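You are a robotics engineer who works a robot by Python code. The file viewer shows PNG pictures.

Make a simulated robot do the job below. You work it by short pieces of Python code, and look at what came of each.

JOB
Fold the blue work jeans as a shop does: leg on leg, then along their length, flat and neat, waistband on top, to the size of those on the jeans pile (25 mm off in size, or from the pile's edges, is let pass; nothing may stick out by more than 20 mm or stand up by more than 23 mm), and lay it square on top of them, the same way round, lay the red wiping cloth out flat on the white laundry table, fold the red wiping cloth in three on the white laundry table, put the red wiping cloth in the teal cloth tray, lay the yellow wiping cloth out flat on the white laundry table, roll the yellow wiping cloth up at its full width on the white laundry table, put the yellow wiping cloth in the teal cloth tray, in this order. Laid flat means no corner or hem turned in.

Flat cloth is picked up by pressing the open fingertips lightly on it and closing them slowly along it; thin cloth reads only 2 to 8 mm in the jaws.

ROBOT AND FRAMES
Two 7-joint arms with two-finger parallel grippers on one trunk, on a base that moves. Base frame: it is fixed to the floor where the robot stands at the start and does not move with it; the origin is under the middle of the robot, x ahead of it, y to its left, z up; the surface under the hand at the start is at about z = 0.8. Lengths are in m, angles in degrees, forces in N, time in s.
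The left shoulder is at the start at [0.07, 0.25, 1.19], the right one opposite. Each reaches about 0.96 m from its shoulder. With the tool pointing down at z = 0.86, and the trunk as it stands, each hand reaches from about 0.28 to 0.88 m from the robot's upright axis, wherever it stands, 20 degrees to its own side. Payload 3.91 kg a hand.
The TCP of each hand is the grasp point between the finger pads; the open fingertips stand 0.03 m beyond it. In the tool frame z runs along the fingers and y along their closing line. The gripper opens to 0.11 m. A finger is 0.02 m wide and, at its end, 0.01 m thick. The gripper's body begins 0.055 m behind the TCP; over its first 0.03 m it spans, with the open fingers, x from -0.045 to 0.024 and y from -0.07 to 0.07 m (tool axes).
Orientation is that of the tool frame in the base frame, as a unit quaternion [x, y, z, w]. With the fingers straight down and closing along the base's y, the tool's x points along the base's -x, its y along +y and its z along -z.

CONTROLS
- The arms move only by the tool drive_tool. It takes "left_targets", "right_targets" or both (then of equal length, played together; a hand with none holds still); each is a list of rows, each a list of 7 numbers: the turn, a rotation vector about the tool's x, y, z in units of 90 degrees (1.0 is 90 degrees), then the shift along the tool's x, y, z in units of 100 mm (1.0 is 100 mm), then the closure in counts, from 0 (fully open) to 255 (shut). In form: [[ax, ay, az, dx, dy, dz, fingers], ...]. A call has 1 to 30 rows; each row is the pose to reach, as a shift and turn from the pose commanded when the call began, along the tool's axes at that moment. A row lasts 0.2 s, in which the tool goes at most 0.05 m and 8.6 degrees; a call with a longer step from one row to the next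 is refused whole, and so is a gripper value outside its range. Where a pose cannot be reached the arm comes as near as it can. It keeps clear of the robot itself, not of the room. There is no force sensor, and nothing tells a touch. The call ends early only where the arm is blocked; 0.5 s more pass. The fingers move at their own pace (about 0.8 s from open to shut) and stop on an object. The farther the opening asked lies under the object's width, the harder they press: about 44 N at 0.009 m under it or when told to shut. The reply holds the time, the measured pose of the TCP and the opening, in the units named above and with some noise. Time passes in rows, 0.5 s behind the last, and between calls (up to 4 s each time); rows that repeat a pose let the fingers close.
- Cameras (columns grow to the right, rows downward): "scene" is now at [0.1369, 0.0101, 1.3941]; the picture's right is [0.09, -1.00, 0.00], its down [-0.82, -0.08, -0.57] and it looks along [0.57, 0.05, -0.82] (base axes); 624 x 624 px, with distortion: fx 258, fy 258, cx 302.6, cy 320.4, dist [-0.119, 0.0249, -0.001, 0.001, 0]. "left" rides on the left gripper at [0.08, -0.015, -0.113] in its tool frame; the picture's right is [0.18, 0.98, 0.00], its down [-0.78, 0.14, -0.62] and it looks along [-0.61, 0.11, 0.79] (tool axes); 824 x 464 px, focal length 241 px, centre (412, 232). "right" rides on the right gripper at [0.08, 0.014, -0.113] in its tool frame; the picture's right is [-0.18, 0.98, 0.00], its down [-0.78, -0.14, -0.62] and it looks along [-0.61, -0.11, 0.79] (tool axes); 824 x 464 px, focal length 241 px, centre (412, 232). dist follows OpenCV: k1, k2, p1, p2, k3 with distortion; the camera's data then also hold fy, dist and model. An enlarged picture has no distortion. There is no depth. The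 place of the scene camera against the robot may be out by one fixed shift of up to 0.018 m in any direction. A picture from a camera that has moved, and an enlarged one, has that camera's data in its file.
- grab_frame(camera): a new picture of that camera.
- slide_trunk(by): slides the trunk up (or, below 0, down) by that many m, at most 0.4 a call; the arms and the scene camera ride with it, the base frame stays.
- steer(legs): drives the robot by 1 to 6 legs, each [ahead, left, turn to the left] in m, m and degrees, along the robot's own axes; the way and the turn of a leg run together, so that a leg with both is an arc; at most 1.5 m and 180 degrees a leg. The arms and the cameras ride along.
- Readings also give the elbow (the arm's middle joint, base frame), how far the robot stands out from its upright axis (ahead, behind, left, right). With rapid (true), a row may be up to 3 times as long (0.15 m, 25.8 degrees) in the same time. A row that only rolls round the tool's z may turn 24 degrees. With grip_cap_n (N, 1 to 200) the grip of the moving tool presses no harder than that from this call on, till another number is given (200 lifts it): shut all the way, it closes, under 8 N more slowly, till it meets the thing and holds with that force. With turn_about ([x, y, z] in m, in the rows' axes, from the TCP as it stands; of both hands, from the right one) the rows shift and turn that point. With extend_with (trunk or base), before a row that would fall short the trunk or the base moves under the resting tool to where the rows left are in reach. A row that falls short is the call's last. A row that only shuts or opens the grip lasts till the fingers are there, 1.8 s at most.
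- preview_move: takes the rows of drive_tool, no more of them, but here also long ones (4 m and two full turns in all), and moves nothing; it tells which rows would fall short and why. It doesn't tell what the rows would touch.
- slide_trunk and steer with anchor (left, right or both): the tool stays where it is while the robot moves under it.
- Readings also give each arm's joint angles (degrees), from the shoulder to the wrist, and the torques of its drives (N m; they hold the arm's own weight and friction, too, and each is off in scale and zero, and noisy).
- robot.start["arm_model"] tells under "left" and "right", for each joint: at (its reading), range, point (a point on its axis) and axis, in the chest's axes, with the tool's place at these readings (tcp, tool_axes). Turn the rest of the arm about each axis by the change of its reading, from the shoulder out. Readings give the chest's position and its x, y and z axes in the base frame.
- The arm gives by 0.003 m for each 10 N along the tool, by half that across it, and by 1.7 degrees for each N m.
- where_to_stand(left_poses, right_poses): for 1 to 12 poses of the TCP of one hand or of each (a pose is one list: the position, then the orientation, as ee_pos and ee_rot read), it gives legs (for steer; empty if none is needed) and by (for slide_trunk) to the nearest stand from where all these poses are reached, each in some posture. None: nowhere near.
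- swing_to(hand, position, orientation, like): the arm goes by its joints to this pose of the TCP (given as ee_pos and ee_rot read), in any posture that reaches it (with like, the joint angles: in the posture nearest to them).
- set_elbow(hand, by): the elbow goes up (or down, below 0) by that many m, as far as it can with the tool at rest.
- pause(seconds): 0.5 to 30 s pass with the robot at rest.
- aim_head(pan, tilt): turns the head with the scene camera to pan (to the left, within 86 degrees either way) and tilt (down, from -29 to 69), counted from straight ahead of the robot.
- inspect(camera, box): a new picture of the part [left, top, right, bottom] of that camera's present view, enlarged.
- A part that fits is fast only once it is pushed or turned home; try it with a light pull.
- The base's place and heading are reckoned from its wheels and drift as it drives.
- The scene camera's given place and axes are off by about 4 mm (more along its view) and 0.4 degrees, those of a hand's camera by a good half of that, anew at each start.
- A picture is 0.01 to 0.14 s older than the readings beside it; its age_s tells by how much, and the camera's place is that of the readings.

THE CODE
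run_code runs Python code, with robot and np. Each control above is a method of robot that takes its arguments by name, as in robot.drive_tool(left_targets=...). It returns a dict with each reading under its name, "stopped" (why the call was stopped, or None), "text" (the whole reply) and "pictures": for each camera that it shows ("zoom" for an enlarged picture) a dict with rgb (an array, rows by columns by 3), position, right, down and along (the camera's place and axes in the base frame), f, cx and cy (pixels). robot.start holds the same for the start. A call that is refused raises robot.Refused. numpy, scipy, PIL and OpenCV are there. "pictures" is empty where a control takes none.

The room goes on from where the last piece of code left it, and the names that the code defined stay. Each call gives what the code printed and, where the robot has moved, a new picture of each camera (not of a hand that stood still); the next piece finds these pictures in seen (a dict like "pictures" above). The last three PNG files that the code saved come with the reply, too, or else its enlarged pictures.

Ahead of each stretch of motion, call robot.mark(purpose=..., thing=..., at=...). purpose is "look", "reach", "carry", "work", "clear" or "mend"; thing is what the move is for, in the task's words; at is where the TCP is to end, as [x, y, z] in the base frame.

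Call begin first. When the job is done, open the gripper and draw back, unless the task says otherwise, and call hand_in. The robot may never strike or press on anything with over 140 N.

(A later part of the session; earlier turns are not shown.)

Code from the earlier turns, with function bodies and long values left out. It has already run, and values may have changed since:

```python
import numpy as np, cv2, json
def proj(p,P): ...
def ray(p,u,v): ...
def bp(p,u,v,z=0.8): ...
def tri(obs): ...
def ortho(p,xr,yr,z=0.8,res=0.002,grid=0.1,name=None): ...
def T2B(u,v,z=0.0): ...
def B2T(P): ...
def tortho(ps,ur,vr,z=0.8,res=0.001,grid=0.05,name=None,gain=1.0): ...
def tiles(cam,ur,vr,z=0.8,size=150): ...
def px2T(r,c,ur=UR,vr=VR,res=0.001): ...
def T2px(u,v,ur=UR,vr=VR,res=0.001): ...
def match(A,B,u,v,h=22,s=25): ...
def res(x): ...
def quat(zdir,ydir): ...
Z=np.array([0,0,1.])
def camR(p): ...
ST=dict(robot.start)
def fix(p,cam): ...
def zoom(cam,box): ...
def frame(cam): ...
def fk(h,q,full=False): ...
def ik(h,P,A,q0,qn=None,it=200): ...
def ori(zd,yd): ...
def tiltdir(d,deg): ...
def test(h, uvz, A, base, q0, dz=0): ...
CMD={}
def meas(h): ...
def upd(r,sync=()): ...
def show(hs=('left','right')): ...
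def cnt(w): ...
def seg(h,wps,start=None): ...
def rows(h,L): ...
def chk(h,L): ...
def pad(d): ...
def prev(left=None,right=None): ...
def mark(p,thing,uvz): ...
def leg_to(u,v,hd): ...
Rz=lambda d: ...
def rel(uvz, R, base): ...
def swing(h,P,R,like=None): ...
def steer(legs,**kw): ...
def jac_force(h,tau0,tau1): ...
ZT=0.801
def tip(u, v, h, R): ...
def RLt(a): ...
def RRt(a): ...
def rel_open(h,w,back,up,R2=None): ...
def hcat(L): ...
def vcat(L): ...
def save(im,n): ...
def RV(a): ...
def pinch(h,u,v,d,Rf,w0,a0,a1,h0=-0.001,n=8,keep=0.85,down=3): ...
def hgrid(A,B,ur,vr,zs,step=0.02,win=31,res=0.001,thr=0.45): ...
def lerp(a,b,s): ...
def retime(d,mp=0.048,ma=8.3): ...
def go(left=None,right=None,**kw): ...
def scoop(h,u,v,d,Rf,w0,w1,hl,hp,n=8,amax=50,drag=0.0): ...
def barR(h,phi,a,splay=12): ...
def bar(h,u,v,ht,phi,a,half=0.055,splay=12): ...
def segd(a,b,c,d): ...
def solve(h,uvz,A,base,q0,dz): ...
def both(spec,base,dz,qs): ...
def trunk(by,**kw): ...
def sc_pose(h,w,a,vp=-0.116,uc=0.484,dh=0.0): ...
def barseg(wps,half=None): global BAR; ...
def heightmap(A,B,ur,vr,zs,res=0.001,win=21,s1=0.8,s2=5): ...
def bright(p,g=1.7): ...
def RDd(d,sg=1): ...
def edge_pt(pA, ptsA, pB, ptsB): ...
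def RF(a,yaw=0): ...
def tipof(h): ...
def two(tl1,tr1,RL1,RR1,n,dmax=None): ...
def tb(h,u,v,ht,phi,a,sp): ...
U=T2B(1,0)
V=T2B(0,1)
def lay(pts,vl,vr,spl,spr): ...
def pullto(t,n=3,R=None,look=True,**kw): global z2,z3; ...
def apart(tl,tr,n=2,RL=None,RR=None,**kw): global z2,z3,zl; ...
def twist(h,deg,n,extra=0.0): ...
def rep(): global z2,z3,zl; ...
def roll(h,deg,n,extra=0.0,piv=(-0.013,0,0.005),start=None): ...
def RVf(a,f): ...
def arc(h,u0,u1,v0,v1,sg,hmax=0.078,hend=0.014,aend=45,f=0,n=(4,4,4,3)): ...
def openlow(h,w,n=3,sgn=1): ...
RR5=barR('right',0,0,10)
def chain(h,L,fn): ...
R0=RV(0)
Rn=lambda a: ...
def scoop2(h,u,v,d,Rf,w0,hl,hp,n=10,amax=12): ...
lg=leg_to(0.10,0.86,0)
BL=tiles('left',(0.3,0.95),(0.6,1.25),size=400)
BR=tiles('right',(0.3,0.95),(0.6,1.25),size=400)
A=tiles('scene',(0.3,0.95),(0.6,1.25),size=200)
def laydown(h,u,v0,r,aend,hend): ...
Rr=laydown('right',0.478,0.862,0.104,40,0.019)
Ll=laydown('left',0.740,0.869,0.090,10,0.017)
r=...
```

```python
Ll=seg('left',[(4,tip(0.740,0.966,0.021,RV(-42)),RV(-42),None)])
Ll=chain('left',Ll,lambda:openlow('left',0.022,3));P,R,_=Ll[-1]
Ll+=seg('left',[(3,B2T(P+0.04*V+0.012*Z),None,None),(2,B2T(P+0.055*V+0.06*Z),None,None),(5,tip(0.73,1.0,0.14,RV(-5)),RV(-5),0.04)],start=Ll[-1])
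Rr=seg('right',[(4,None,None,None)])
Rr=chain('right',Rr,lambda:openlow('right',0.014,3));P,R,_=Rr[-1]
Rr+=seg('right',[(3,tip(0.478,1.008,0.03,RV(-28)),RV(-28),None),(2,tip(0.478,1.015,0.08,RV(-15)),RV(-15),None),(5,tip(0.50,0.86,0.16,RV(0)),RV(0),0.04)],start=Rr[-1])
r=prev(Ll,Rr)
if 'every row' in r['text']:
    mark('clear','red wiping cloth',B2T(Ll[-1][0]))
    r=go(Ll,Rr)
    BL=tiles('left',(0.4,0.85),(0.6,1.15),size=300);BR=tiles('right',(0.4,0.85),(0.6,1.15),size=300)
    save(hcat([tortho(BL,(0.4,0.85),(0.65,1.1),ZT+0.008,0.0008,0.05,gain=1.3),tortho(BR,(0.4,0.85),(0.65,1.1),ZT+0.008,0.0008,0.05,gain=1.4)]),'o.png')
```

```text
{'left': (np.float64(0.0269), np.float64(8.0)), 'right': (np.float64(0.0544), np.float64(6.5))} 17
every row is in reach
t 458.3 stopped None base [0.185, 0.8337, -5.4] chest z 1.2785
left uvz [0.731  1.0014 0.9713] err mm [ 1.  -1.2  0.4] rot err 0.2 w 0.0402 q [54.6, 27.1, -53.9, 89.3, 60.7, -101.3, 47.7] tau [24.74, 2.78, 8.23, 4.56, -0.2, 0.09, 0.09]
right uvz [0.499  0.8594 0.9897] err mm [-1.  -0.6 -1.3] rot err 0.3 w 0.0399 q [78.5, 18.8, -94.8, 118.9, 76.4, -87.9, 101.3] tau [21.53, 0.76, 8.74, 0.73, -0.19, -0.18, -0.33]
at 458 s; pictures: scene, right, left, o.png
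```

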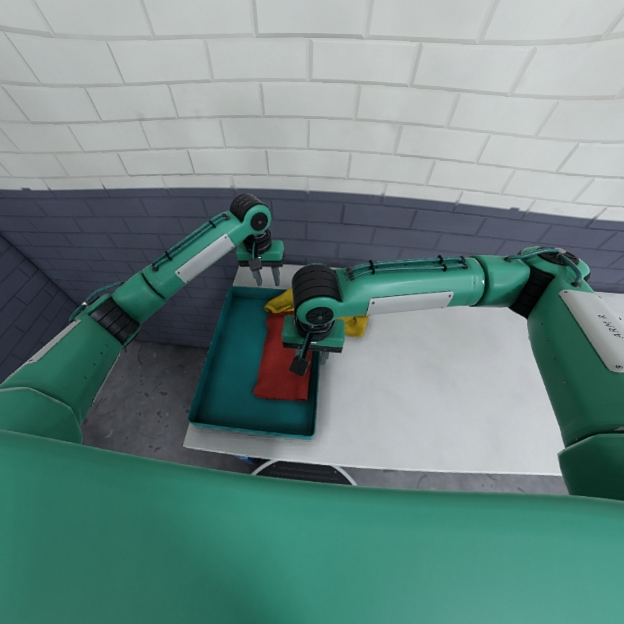

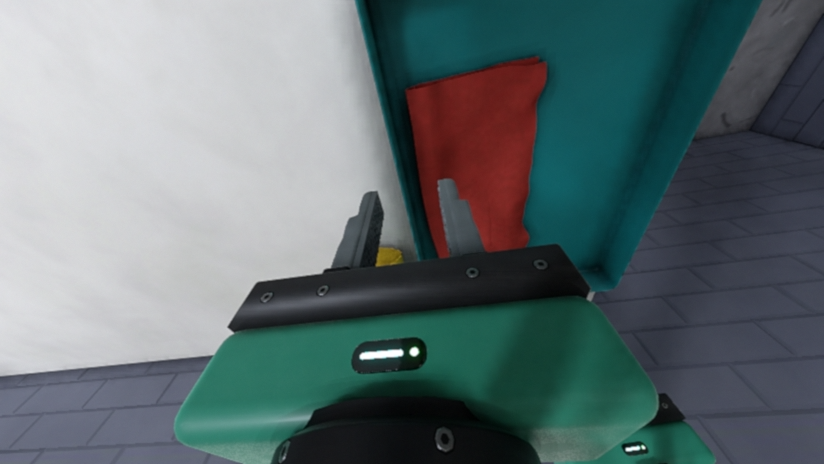

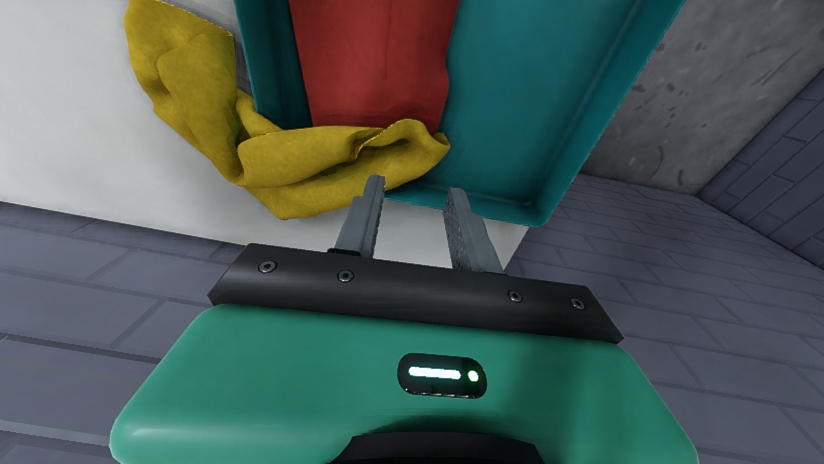

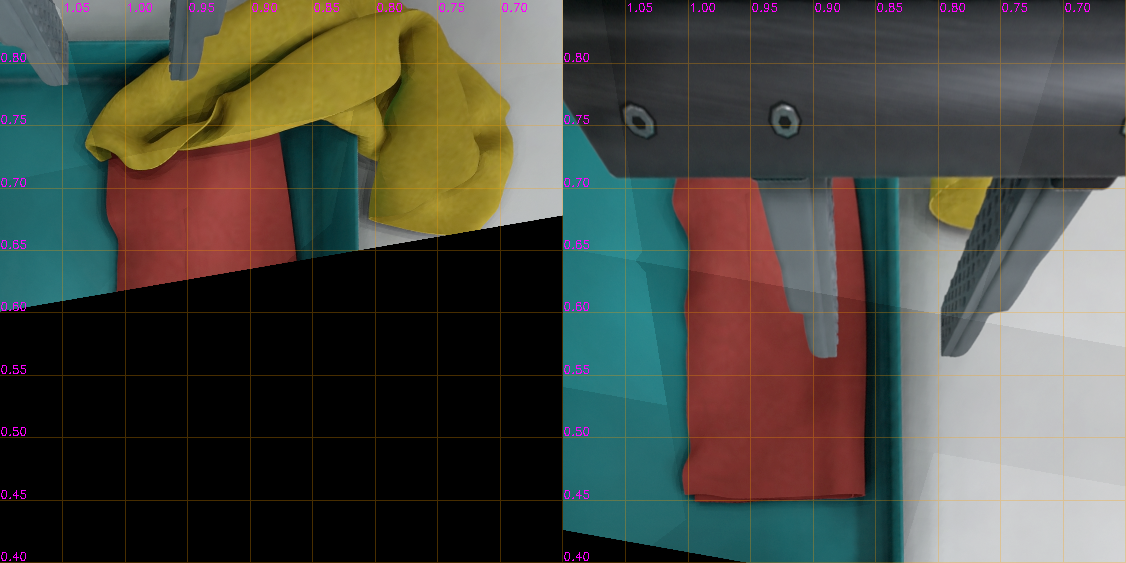

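```python
zl=zoom('left',[100,0,340,135]);save(bright(zl,1.3),'zl.png')
zl2=zoom('left',[200,90,470,242]);save(bright(zl2,1.3),'zl2.png')
z5=zoom('scene',[255,270,385,400]);save(bright(z5,1.3),'z5.png')
```

```text
at 458 s; pictures: zl.png, zl2.png, z5.png
```

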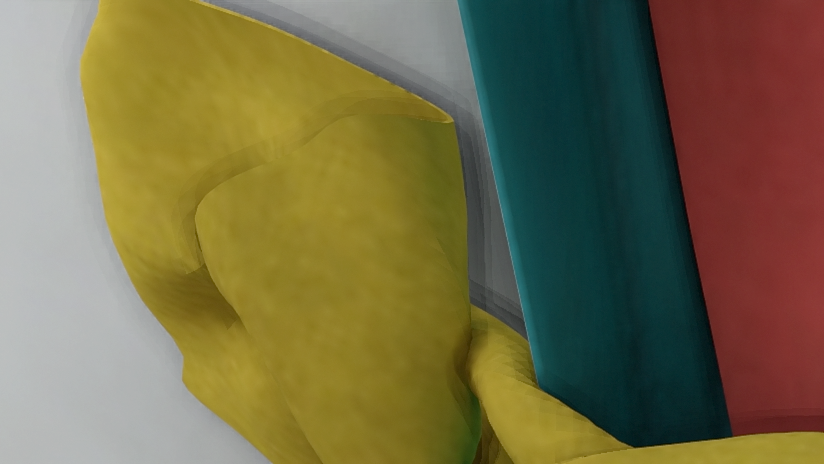

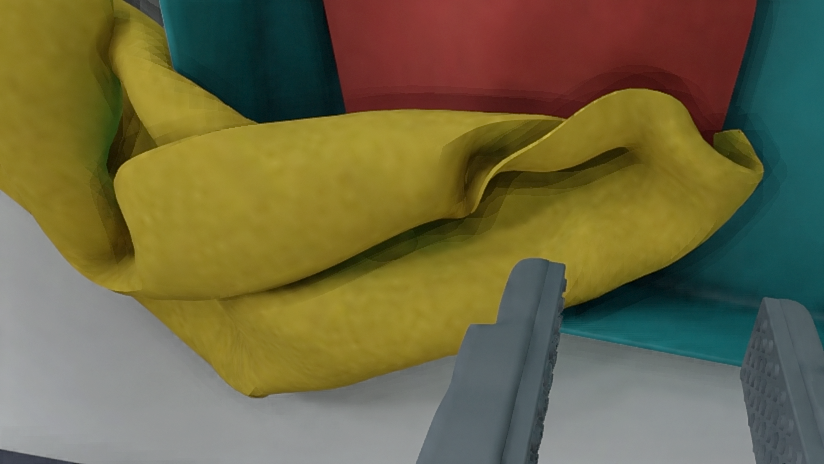

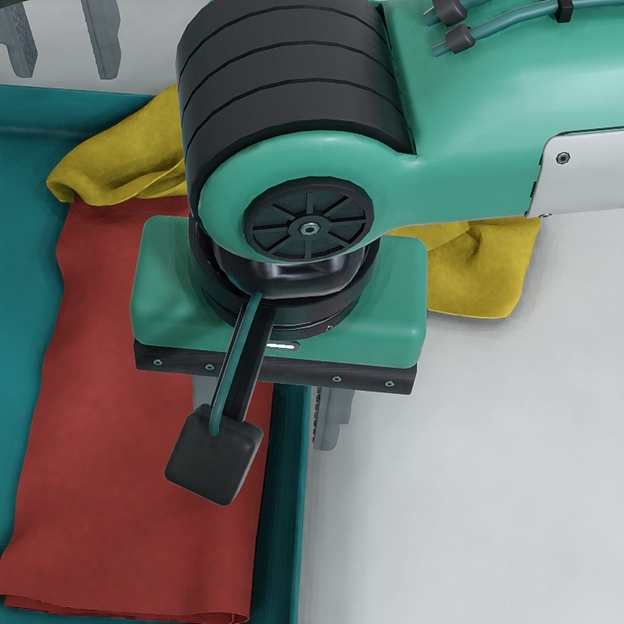

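```python
mark('reach','yellow wiping cloth',tip(0.67,0.74,0.10,RR5))
r=steer([leg_to(0.05,0.70,0)])
RY=barR('right',0,0,8)
Rr=seg('right',[(11,tip(0.675,0.70,0.12,RY),RY,0.05)])
r=prev(right=Rr)
if 'every row' in r['text']:
    r=go(right=Rr)
    BL=tiles('left',(0.55,0.9),(0.6,1.1),size=300);BR=tiles('right',(0.55,0.9),(0.6,1.1),size=300)
    save(hcat([tortho(BL,(0.55,0.9),(0.65,1.05),ZT+0.015,0.0007,0.05,gain=1.3),tortho(BR,(0.55,0.9),(0.65,1.05),ZT+0.015,0.0007,0.05,gain=1.4)]),'o.png')
```

```text
t 459.9 stopped None base [0.1264, 0.6971, -5.7] chest z 1.2773
left uvz [0.6872 0.8547 0.9701] err mm [0. 0. 0.] rot err 0.0 w 0.0402 q [54.7, 27.0, -54.0, 89.1, 60.6, -101.2, 47.6] tau [24.08, 2.17, 7.69, 5.42, 0.03, 0.05, 0.09]
right uvz [0.4554 0.7147 0.989 ] err mm [0. 0. 0.] rot err 0.0 w 0.0399 q [78.5, 18.8, -94.8, 118.9, 76.4, -87.9, 101.3] tau [21.26, 1.53, 8.16, 1.23, -0.23, -0.27, -0.12]
{'right': (np.float64(0.0203), np.float64(8.2))} 11
every row is in reach
t 463.3 stopped None base [0.1264, 0.6969, -5.7] chest z 1.2778
right uvz [0.6727 0.6946 0.9512] err mm [-2.3 -1.2  0.5] rot err 0.3 w 0.0498 q [80.0, 19.4, -95.8, 84.0, 84.9, -72.4, -24.6] tau [25.32, 1.4, 9.2, -0.64, -0.21, -0.22, -0.04]
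at 463 s; pictures: scene, right, left, o.png
```

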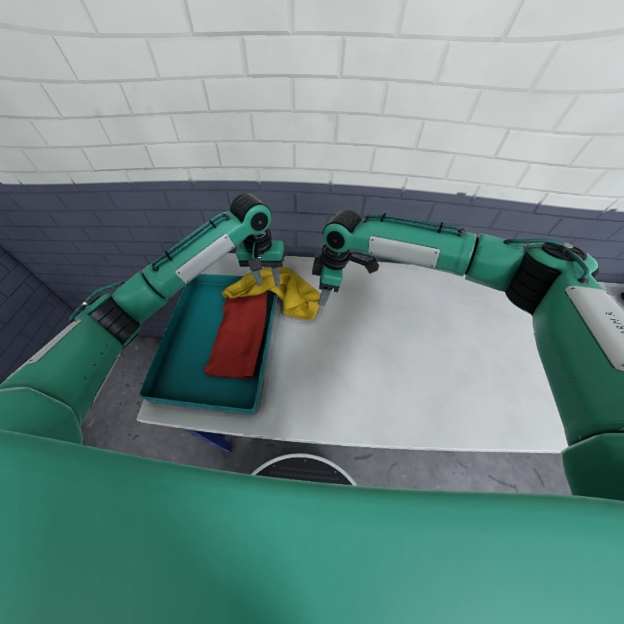

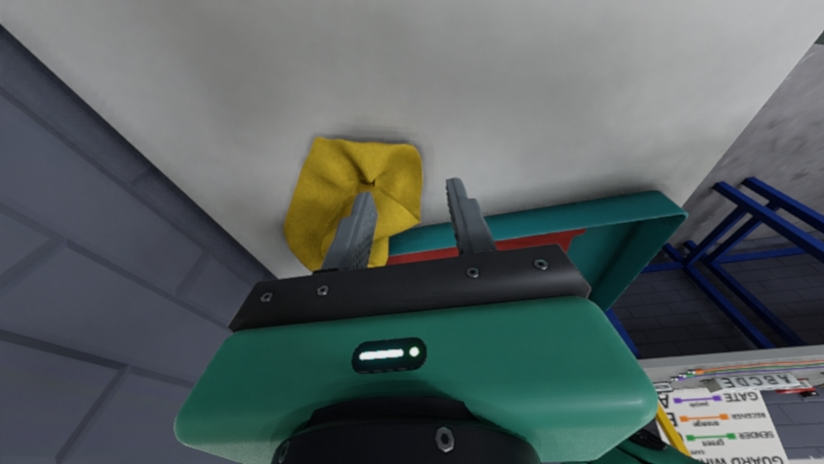

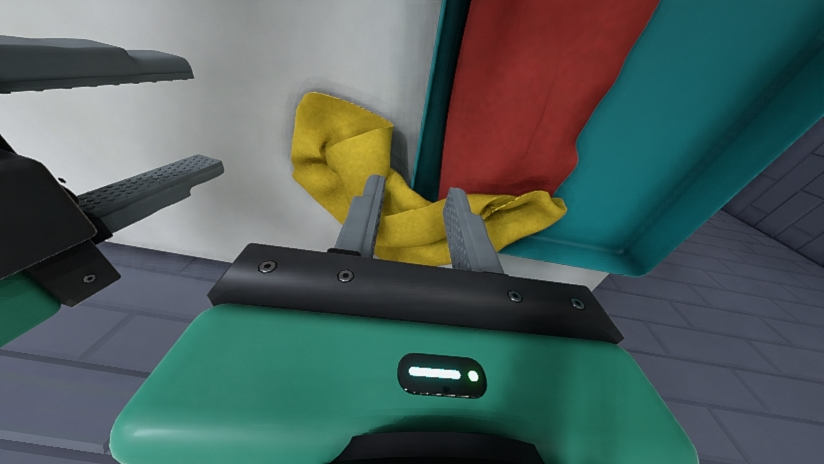

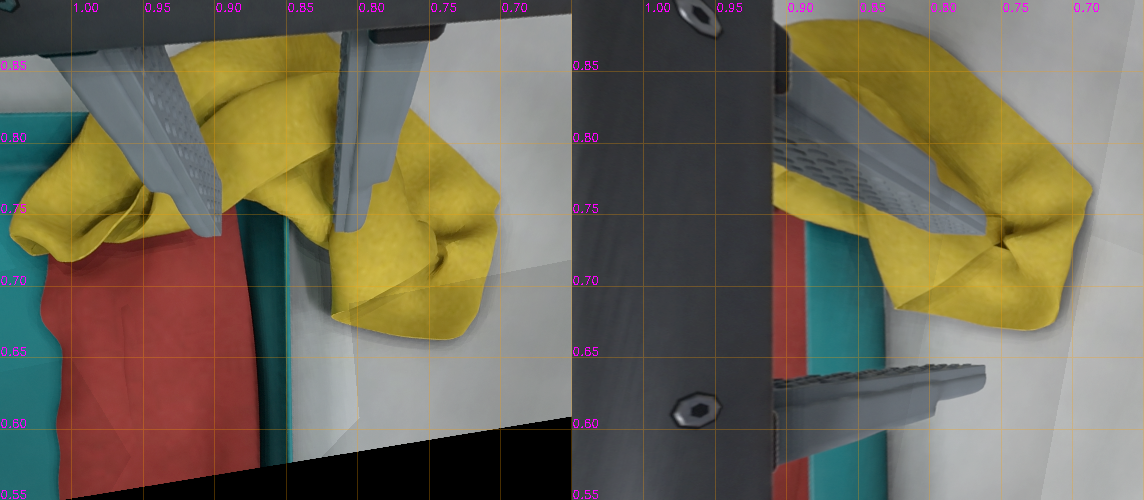

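```python
z2=zoom('right',[280,125,460,226]);save(bright(z2,1.4),'z2.png')
zl=zoom('left',[260,80,440,181]);save(bright(zl,1.3),'zl.png')
z5=zoom('scene',[268,272,328,332]);save(bright(z5,1.3),'z5.png')
```

```text
at 463 s; pictures: z2.png, zl.png, z5.png
```

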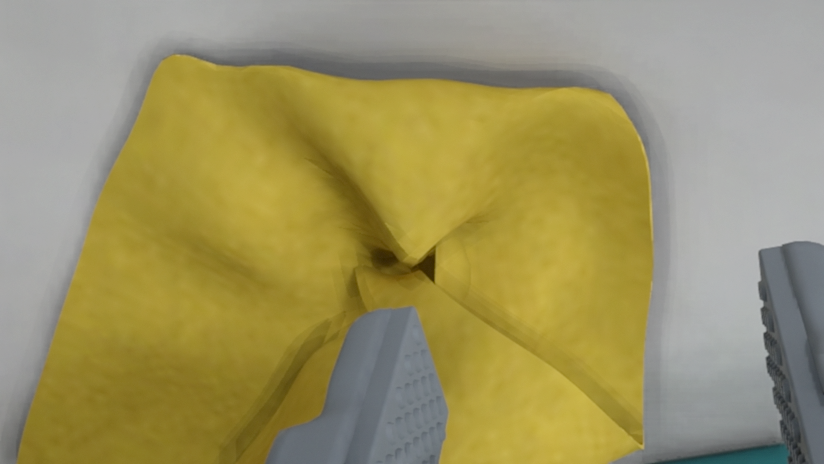

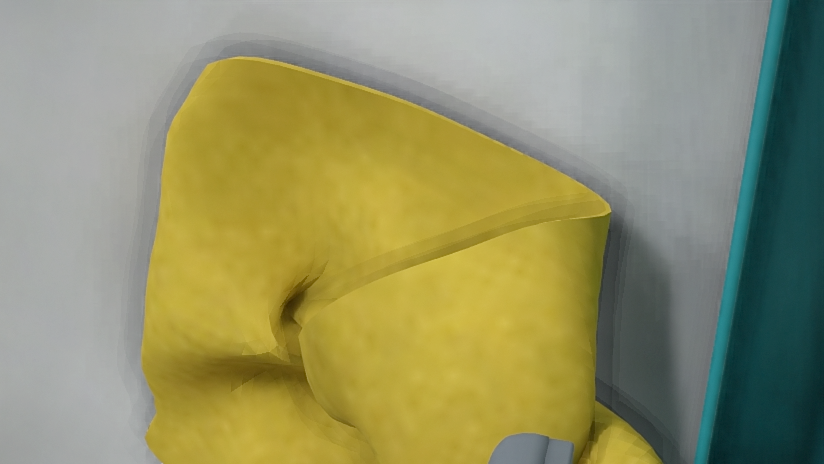

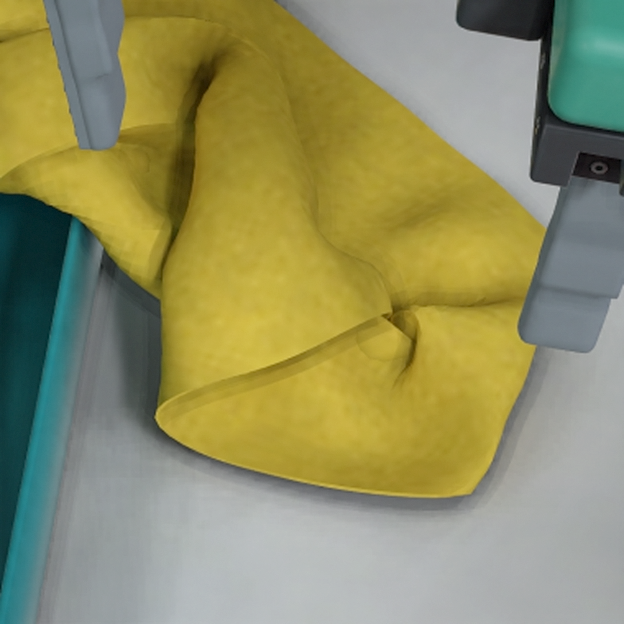

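```python
RYu=barR('right',0,25,25)
mark('work','yellow wiping cloth',tip(0.66,0.72,0.30,RYu))
Rr=seg('right',[(3,tip(0.673,0.738,0.03,RY),RY,0.045),(2,tip(0.673,0.738,0.003,RY),RY,0.045),(6,tip(0.683,0.738,0.003,RY),RY,0.0),(1,None,None,None),(3,tip(0.68,0.74,0.10,RY),RY,None),(5,tip(0.67,0.75,0.27,RYu),RYu,None)])
RLw=barR('left',20,25,35)
Ll=seg('left',[(12,None,None,None),(8,tip(0.58,0.90,0.20,RLw),RLw,None)])
r=prev(Ll,Rr)
if 'every row' in r['text']:
    r=go(Ll,Rr)
    z5=zoom('scene',[205,220,365,380]);save(bright(z5,1.3),'z5.png')
```

```text
{'left': (np.float64(0.0258), np.float64(10.8)), 'right': (np.float64(0.0416), np.float64(6.0))} 20
every row is in reach
t 470.0 stopped None base [0.1264, 0.6969, -5.7] chest z 1.2784
left uvz [0.5635 0.9137 1.0241] err mm [-0.8  1.1  0.8] rot err 0.3 w 0.0402 q [42.9, 63.1, -56.7, 130.8, 51.4, -56.4, -13.2] tau [14.25, 11.02, 8.27, 3.28, -0.38, 0.81, -0.03]
right uvz [0.6576 0.7345 1.0972] err mm [-0.9 -2.8  1.6] rot err 0.3 w 0.0021 q [86.8, 26.7, -89.8, 105.8, 66.6, -60.5, -10.6] tau [24.06, 0.9, 10.2, -0.8, -0.62, 0.22, -0.14]
at 470 s; pictures: scene, right, left, z5.png
```

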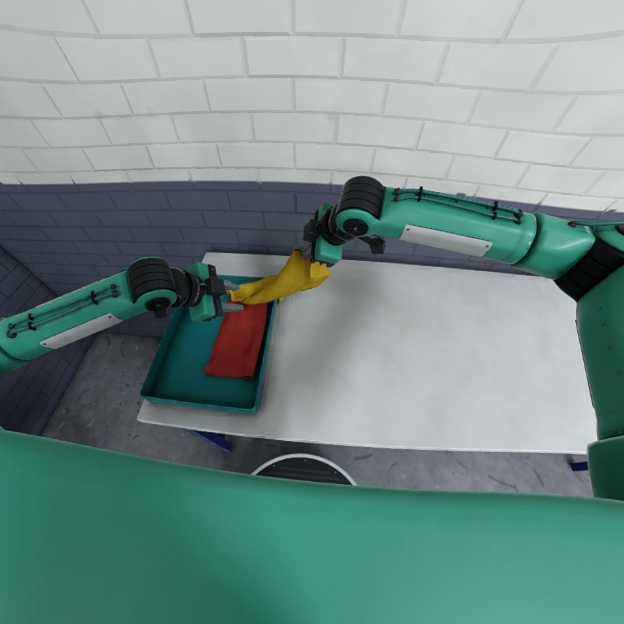

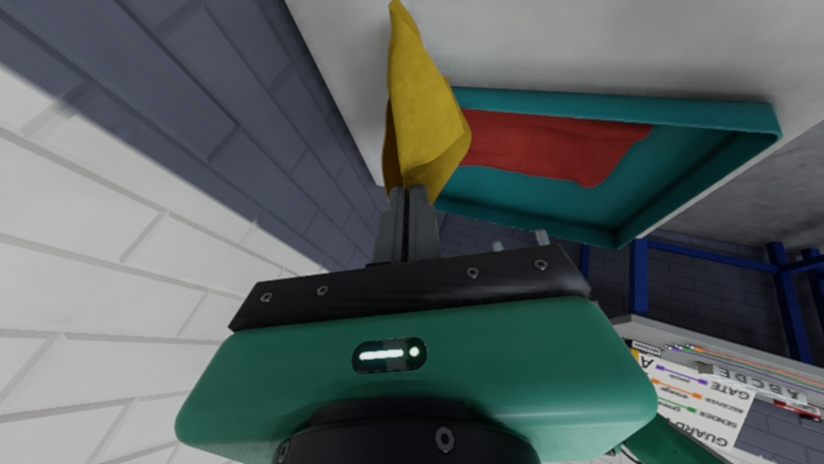

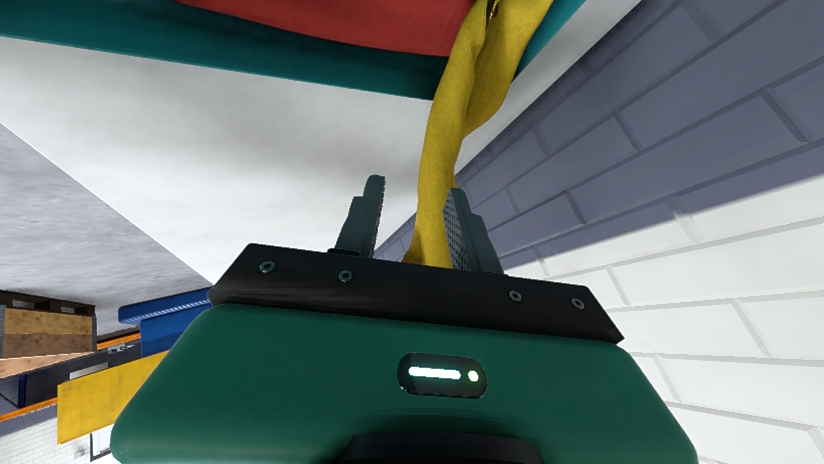

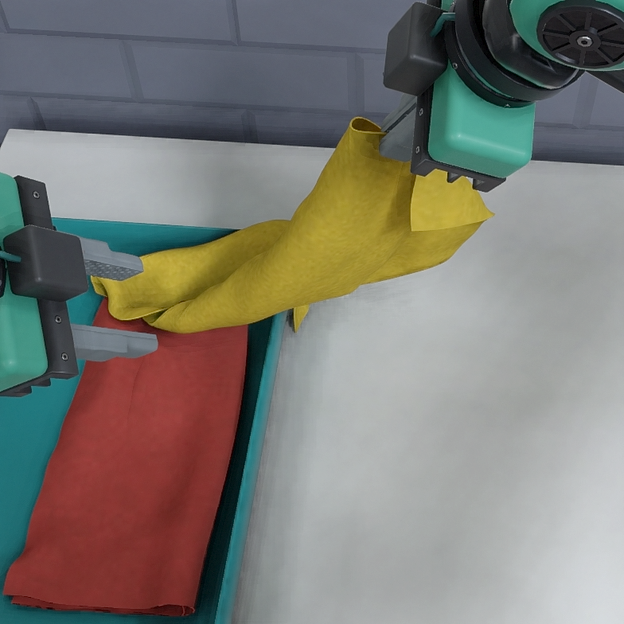

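```python
z2=zoom('right',[260,0,600,200]);save(bright(z2,1.5),'z2.png')
zl=zoom('left',[330,0,640,175]);save(bright(zl,1.4),'zl.png')
z6=zoom('scene',[262,235,342,315]);save(bright(z6,1.3),'z6.png')
```

```text
at 470 s; pictures: z2.png, zl.png, z6.png
```

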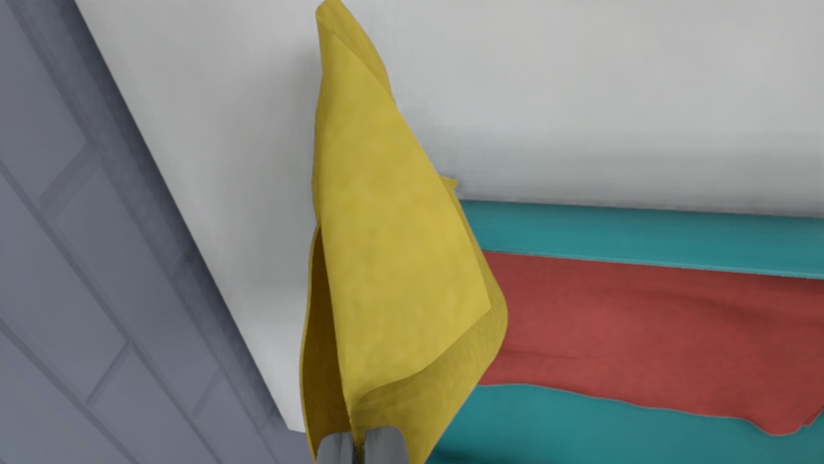

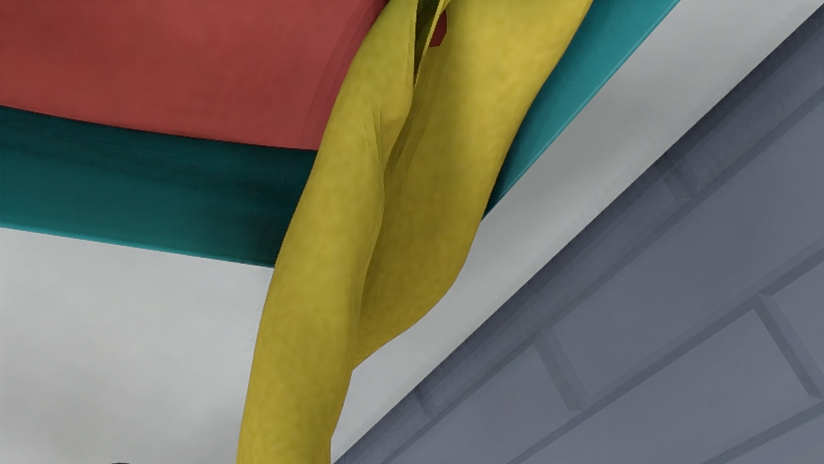

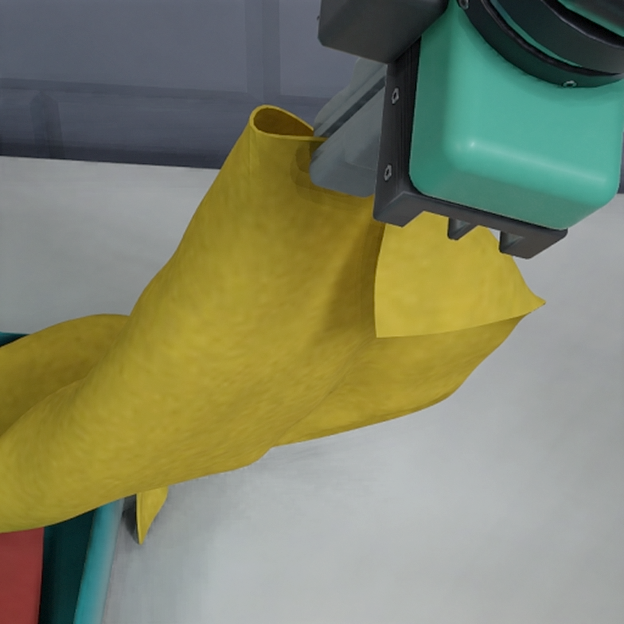

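```python
RLj=barR('left',0,0,8)
mark('reach','yellow wiping cloth',tip(0.74,0.985,0.09,RLj))
Ll=seg('left',[(7,tip(0.735,0.995,0.10,RLj),RLj,0.055)])
r=prev(Ll)
if 'every row' in r['text']:
    r=go(Ll)
    BL=tiles('left',(0.64,0.84),(0.85,1.08),size=200)
    tortho(BL,(0.64,0.84),(0.85,1.08),ZT+0.02,0.0004,0.02,'o.png',gain=1.3)
    zl=zoom('left',[300,90,560,236]);save(bright(zl,1.3),'zl.png')
    A=tiles('scene',(0.64,0.84),(0.85,1.08),size=80)
    hgrid(A,BL,(0.69,0.80),(0.92,1.05),np.arange(ZT-0.002,ZT+0.07,0.002),step=0.01,win=25)
```

```text
{'left': (np.float64(0.0304), np.float64(5.5))} 7
every row is in reach
t 473.1 stopped None base [0.1264, 0.6969, -5.7] chest z 1.2788
left uvz [0.7345 0.9994 0.9312] err mm [-0.5  0.2  0.5] rot err 0.2 w 0.0552 q [61.9, 40.5, -66.6, 76.3, 75.2, -84.7, -59.2] tau [24.24, 5.54, 8.82, 3.16, -0.12, 0.23, 0.07]
u\v   1.05  1.04  1.03  1.02  1.01  0.99  0.99  0.98  0.97  0.96  0.95  0.94  0.93
0.80     .    42    42    42    28    24    26    26    24    24    28     .     .
0.79     .     .     .    60    60    30    24    24    24    24    26    28    32
0.78     .     .     .     4    24    24    24    62    60    58    28    28     .
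0.77     0     .     .    26    26    24    64    32    30    30    32    32     .
0.76     4     .     .     .    26    26    32    32    32    22    20    20    66
0.74     8     .    30    32    30    28    32    34     .    16    16    16    66
0.74     .     .    32    32    30    28    36    18    18    68    16    16    14
0.73     .     4     0     8     .    26     .     .    20     .     .     .    38
0.72     .     4     0     0    26    26    26     .     .     .     .     .     .
0.71     .    10     2     6    26    24    24    24    26     .     .    10     8
0.70     .    16     4     6    52    16    22    24    26     .     .    10     8
at 473 s; pictures: scene, left, o.png, zl.png
```

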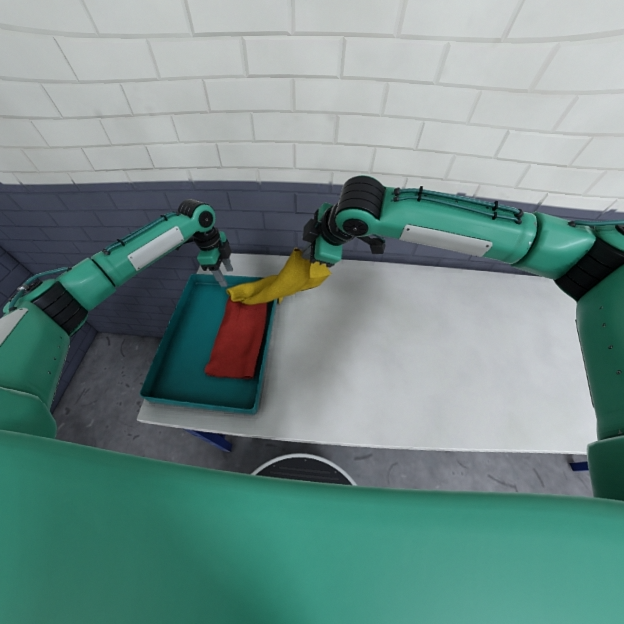

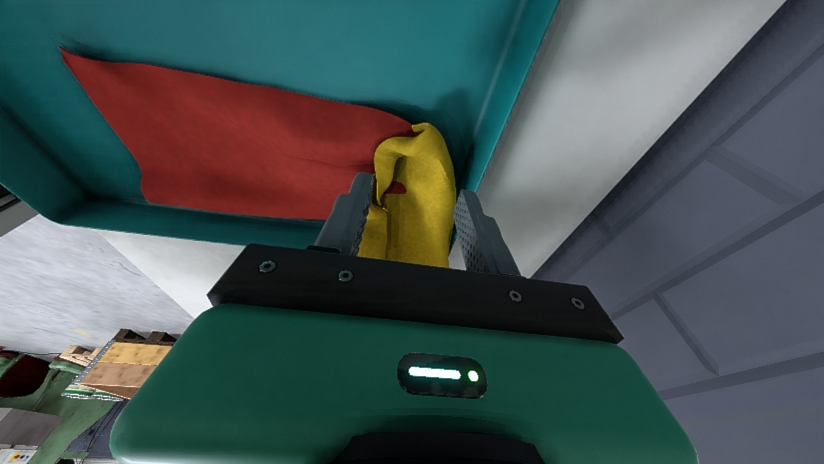

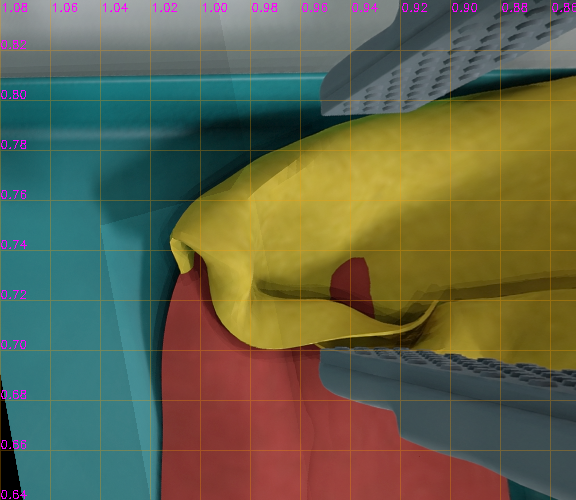

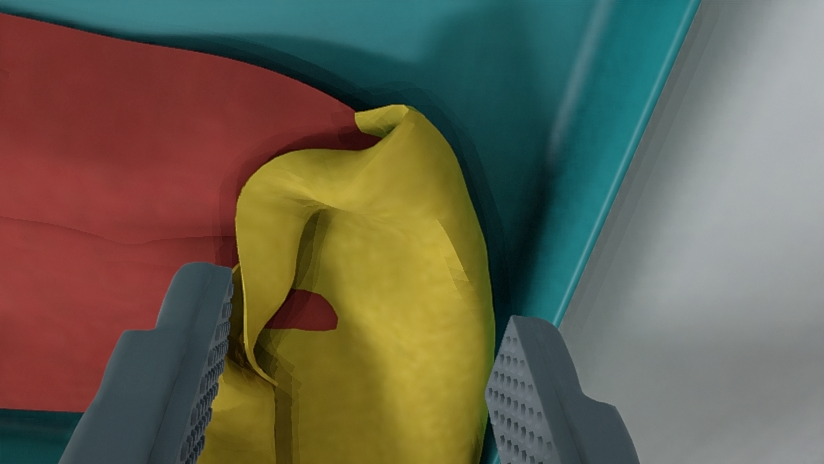

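```python
import inspect as _i
S=frame('scene'); Lp=frame('left'); Rp=frame('right')
print(type(S), S.keys())
save(S['rgb'],'s.png'); save(bright(Lp,1.3) if True else Lp['rgb'],'l.png'); save(bright(Rp,1.3),'r.png')
print(tipof('left'),tipof('right'))
```

```text
<class 'dict'> dict_keys(['position', 'right', 'down', 'along', 'f', 'cx', 'cy', 'fy', 'dist', 'model', 'age_s', 'rgb'])
[0.735 0.995 0.901] [0.67  0.75  1.071]
at 473 s; pictures: s.png, l.png, r.png
```

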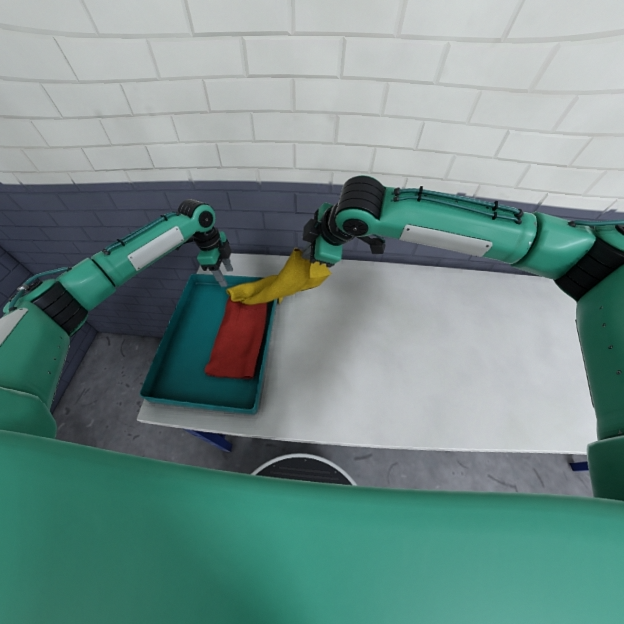

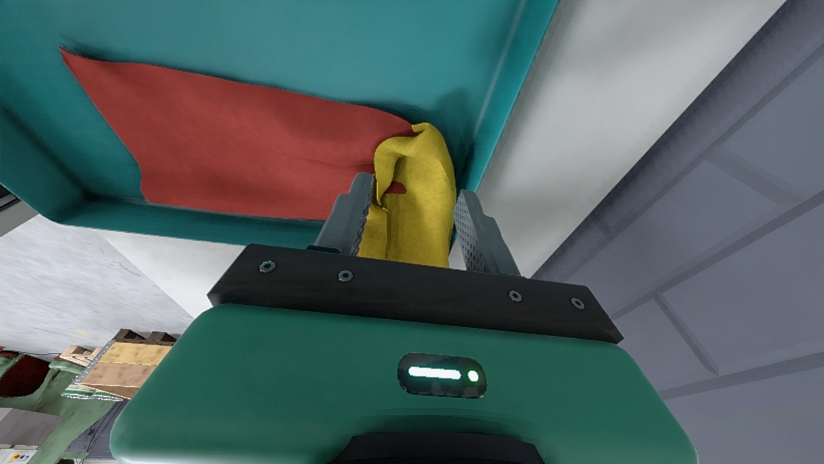

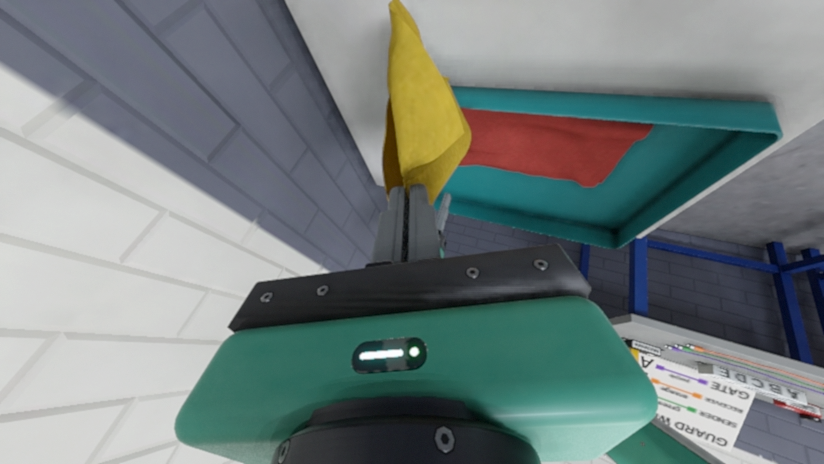

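```python
z1=zoom('scene',[200,220,350,370]); z2=zoom('left',[330,90,500,260]); z3=zoom('right',[330,0,540,210])
save(bright(z1,1.4),'z1.png'); save(bright(z2,1.4),'z2.png'); save(bright(z3,1.4),'z3.png')
```

```text
at 473 s; pictures: z1.png, z2.png, z3.png
```

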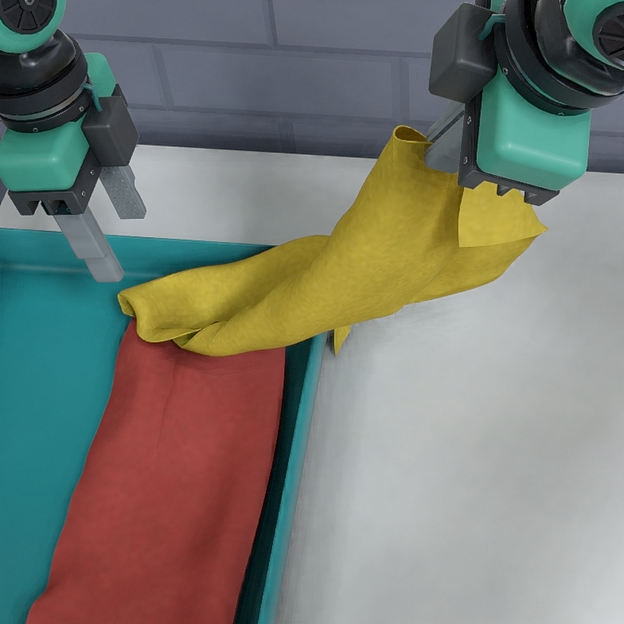

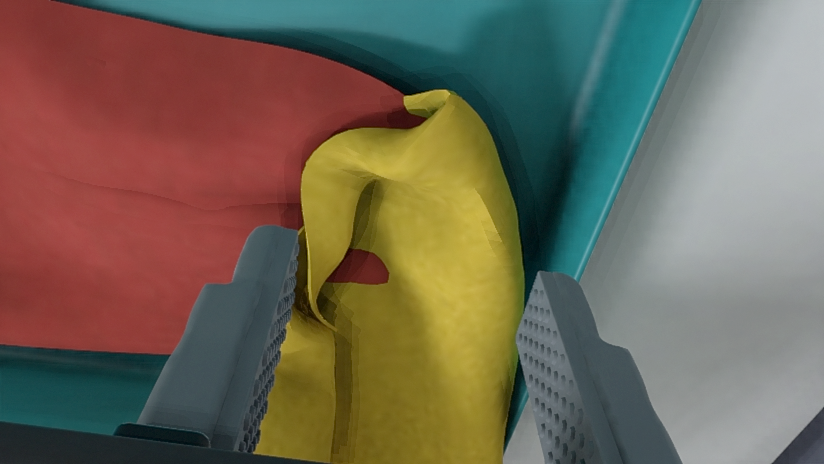

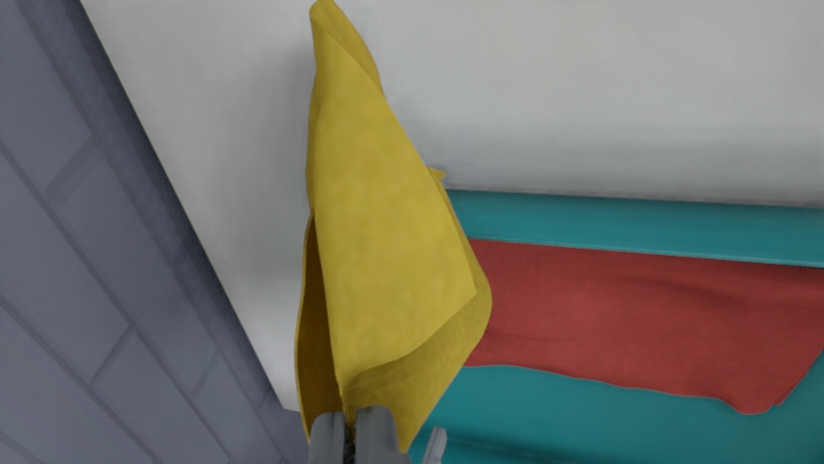

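```python
def showR(n,R):
    M=R.as_matrix() if hasattr(R,'as_matrix') else np.array(R)
    print(n, 'x',np.round([M[:,0]@U,M[:,0]@V,M[2,0]],2),'y',np.round([M[:,1]@U,M[:,1]@V,M[2,1]],2),'z',np.round([M[:,2]@U,M[:,2]@V,M[2,2]],2))
print(type(RYu))
for n,R in [('RYu',RYu),('RLj',RLj),('barR l 0,45,12',barR('left',0,45,12)),('barR r 0,45,12',barR('right',0,45,12)),('barR l 30,45,12',barR('left',30,45,12)),('RF57',RF(57)),('RF57,-30',RF(57,-30)),('RV30',RV(30)),('R0',R0),('RVf',RVf(30,20)),('RLt30',RLt(30)),('RRt30',RRt(30))]:
    showR(n,R)
import dis
print(tip(0.7,0.8,0.3,RYu), CMD['right'])
print(ST['left_joint angles'],ST['right_joint angles'])
for h in ['left','right']:
    am=robot.start['arm_model'][h]
    print(h,[ (j['range']) for j in am['joints']] if 'joints' in am else am.keys())
```

```text
<class 'numpy.ndarray'>
RYu x [ 0.18 -0.91 -0.38] y [-0.91 -0.   -0.42] z [ 0.38  0.42 -0.82]
RLj x [ 0.    0.99 -0.14] y [ 1. -0.  0.] z [-0.   -0.14 -0.99]
barR l 0,45,12 x [ 0.15  0.98 -0.15] y [0.71 0.   0.71] z [ 0.69 -0.21 -0.69]
barR r 0,45,12 x [ 0.15 -0.98 -0.15] y [-0.71 -0.   -0.71] z [ 0.69  0.21 -0.69]
barR l 30,45,12 x [-0.36  0.92 -0.15] y [0.61 0.35 0.71] z [ 0.7   0.17 -0.69]
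RF57 x [-0.54  0.   -0.84] y [-0.  1.  0.] z [ 0.84 -0.   -0.54]
RF57,-30 x [-0.47  0.27 -0.84] y [0.5  0.87 0.  ] z [ 0.73 -0.42 -0.54]
RV30 x [-1. -0. -0.] y [-0.    0.87  0.5 ] z [ 0.    0.5  -0.87]
R0 x [-1. -0.  0.] y [0. 1. 0.] z [ 0.  0. -1.]
RVf x [-0.94  0.17 -0.3 ] y [-0.    0.87  0.5 ] z [ 0.34  0.47 -0.81]
RLt30 x [0. 1. 0.] y [ 0.87 -0.    0.5 ] z [ 0.5   0.   -0.87]
RRt30 x [-0. -1. -0.] y [-0.87  0.   -0.5 ] z [ 0.5   0.   -0.87]
(np.float64(0.6885093333532153), np.float64(0.7873214521477793), np.float64(1.1256418141452982)) (array([0.73139291, 0.66508787, 1.09564181]), array([[ 0.08369564, -0.90142527,  0.42476762],
       [-0.91993968,  0.09394835,  0.38063722],
       [-0.38302222, -0.42261826, -0.8213938 ]]))
[61.9, 40.5, -66.6, 76.3, 75.2, -84.7, -59.2] [86.9, 26.7, -89.8, 106.0, 66.6, -60.6, -10.4]
left dict_keys(['at', 'range', 'point', 'axis', 'slides', 'tcp', 'tool_axes'])
right dict_keys(['at', 'range', 'point', 'axis', 'slides', 'tcp', 'tool_axes'])
at 473 s; pictures: none, as the robot has not moved
```

```python
for h in ['left','right']:
    am=robot.start['arm_model'][h]; print(h,am['range'])
RL1=barR('left',-10,35,30)
RR1=barR('right',0,30,40)
L=seg('left',[(3,tip(0.70,1.04,0.17,RLj),None,None),(6,tip(0.58,1.06,0.24,RL1),RL1,0.06)])
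Rr=seg('right',[(9,tip(0.70,0.78,0.37,RR1),RR1,None)])
r=prev(L,Rr); print(r['text'][:600])
```

```text
left [[-66.0, 170.0], [-23.0, 147.0], [-147.0, 147.0], [2.0, 144.0], [-164.0, 164.0], [-115.0, 115.0], [-172.0, 172.0]]
right [[-66.0, 170.0], [-23.0, 147.0], [-147.0, 147.0], [2.0, 144.0], [-164.0, 164.0], [-115.0, 115.0], [-172.0, 172.0]]
{'left': (np.float64(0.0338), np.float64(7.3)), 'right': (np.float64(0.0114), np.float64(1.8))} 9
every row is in reach
every row is in reach
at 473 s; pictures: scene
```

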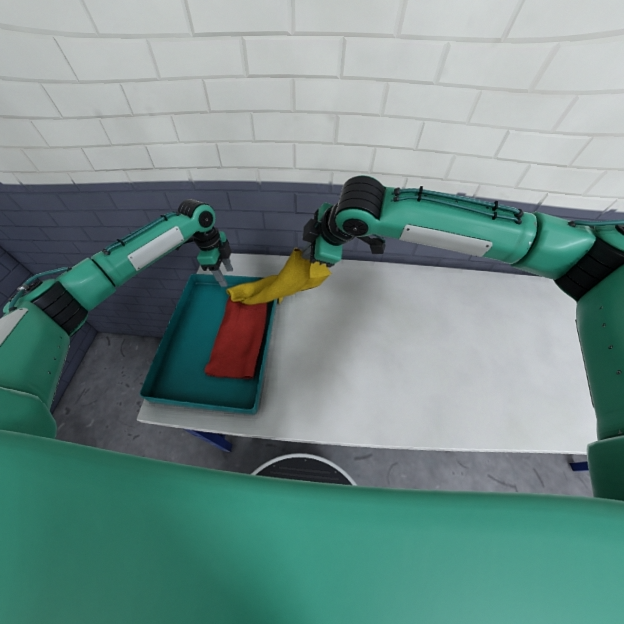

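```python
mark('work','yellow wiping cloth',tip(0.70,0.78,0.37,RR1))
r=go(L,Rr)
z1=zoom('scene',[180,180,380,380]); save(bright(z1,1.4),'z1.png')
print(tipof('left'),tipof('right'))
```

```text
t 475.9 stopped None base [0.1264, 0.6969, -5.7] chest z 1.2761
left uvz [0.5679 1.0764 1.065 ] err mm [-0.  -1.   2.7] rot err 0.2 w 0.0591 q [41.1, 85.7, -51.1, 116.8, 107.9, -43.6, -92.0] tau [10.34, 15.92, 9.59, 1.28, -0.08, 0.66, 0.07]
right uvz [0.6862 0.7586 1.1926] err mm [-2.4 -2.1  1.7] rot err 0.5 w 0.0021 q [88.6, 27.7, -81.9, 101.8, 75.1, -50.9, -22.0] tau [24.4, 1.35, 10.6, -2.0, -0.4, 0.51, -0.25]
[0.58  1.06  1.041] [0.7   0.78  1.171]
at 476 s; pictures: scene, right, left, z1.png
```

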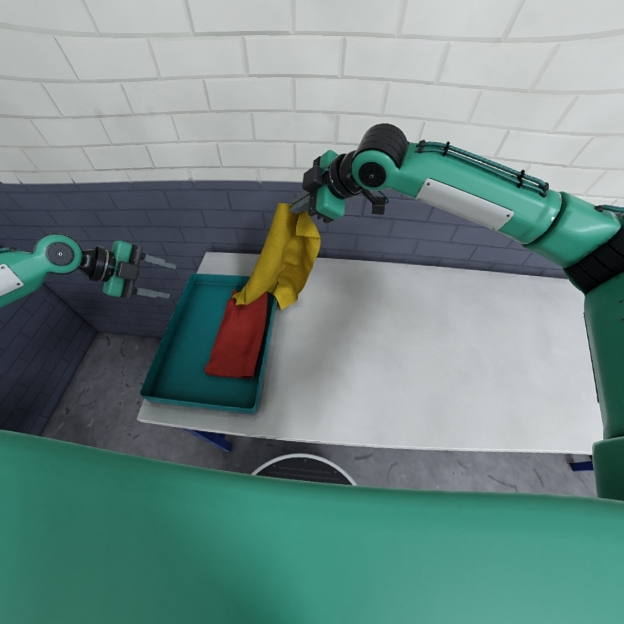

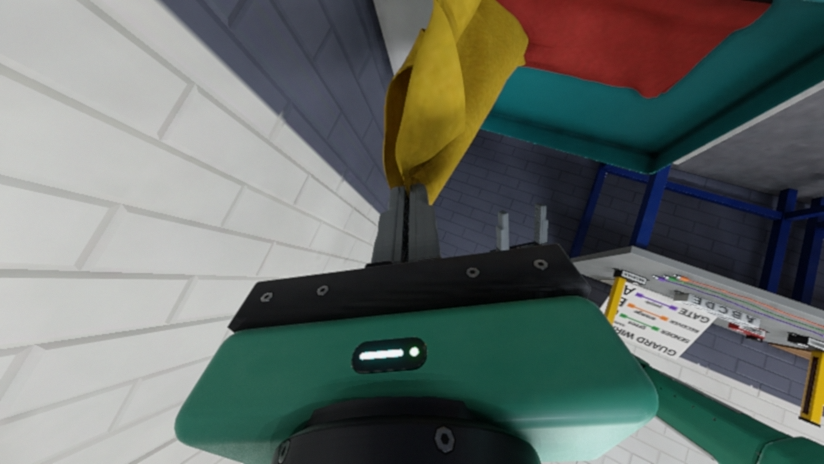

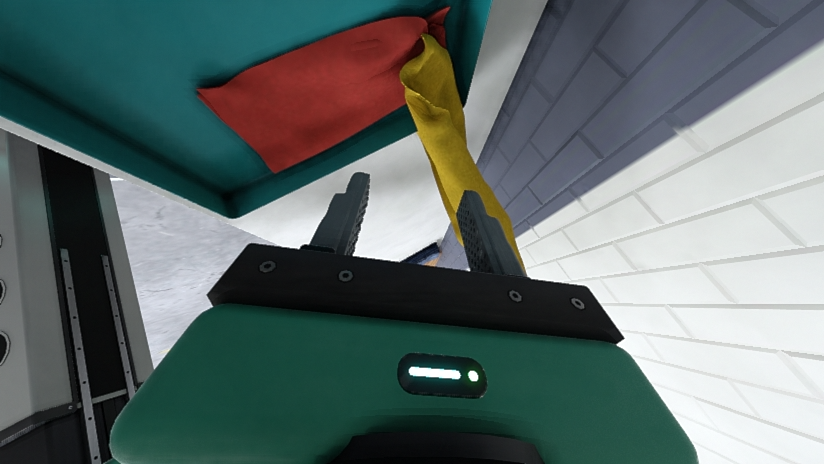

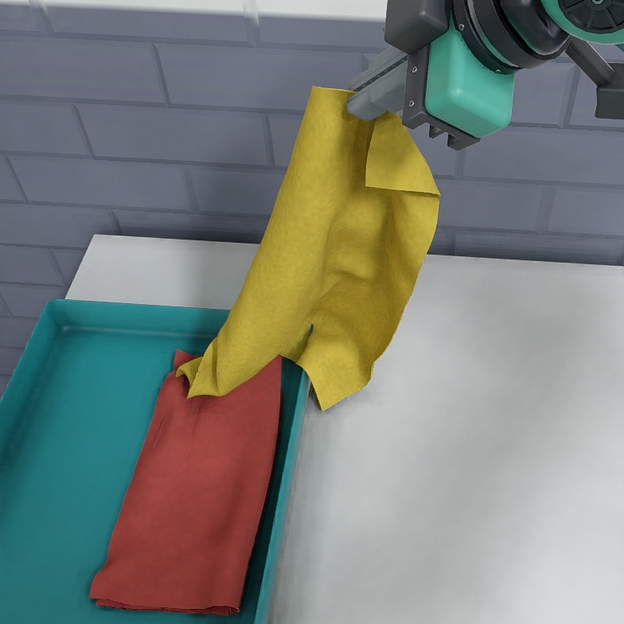

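```python
z1=zoom('scene',[220,230,330,340]); z2=zoom('left',[370,0,530,160]); z3=zoom('right',[360,0,560,200])
save(bright(z1,1.5),'z1.png'); save(bright(z2,1.4),'z2.png'); save(bright(z3,1.4),'z3.png')
```

```text
at 477 s; pictures: z1.png, z2.png, z3.png
```

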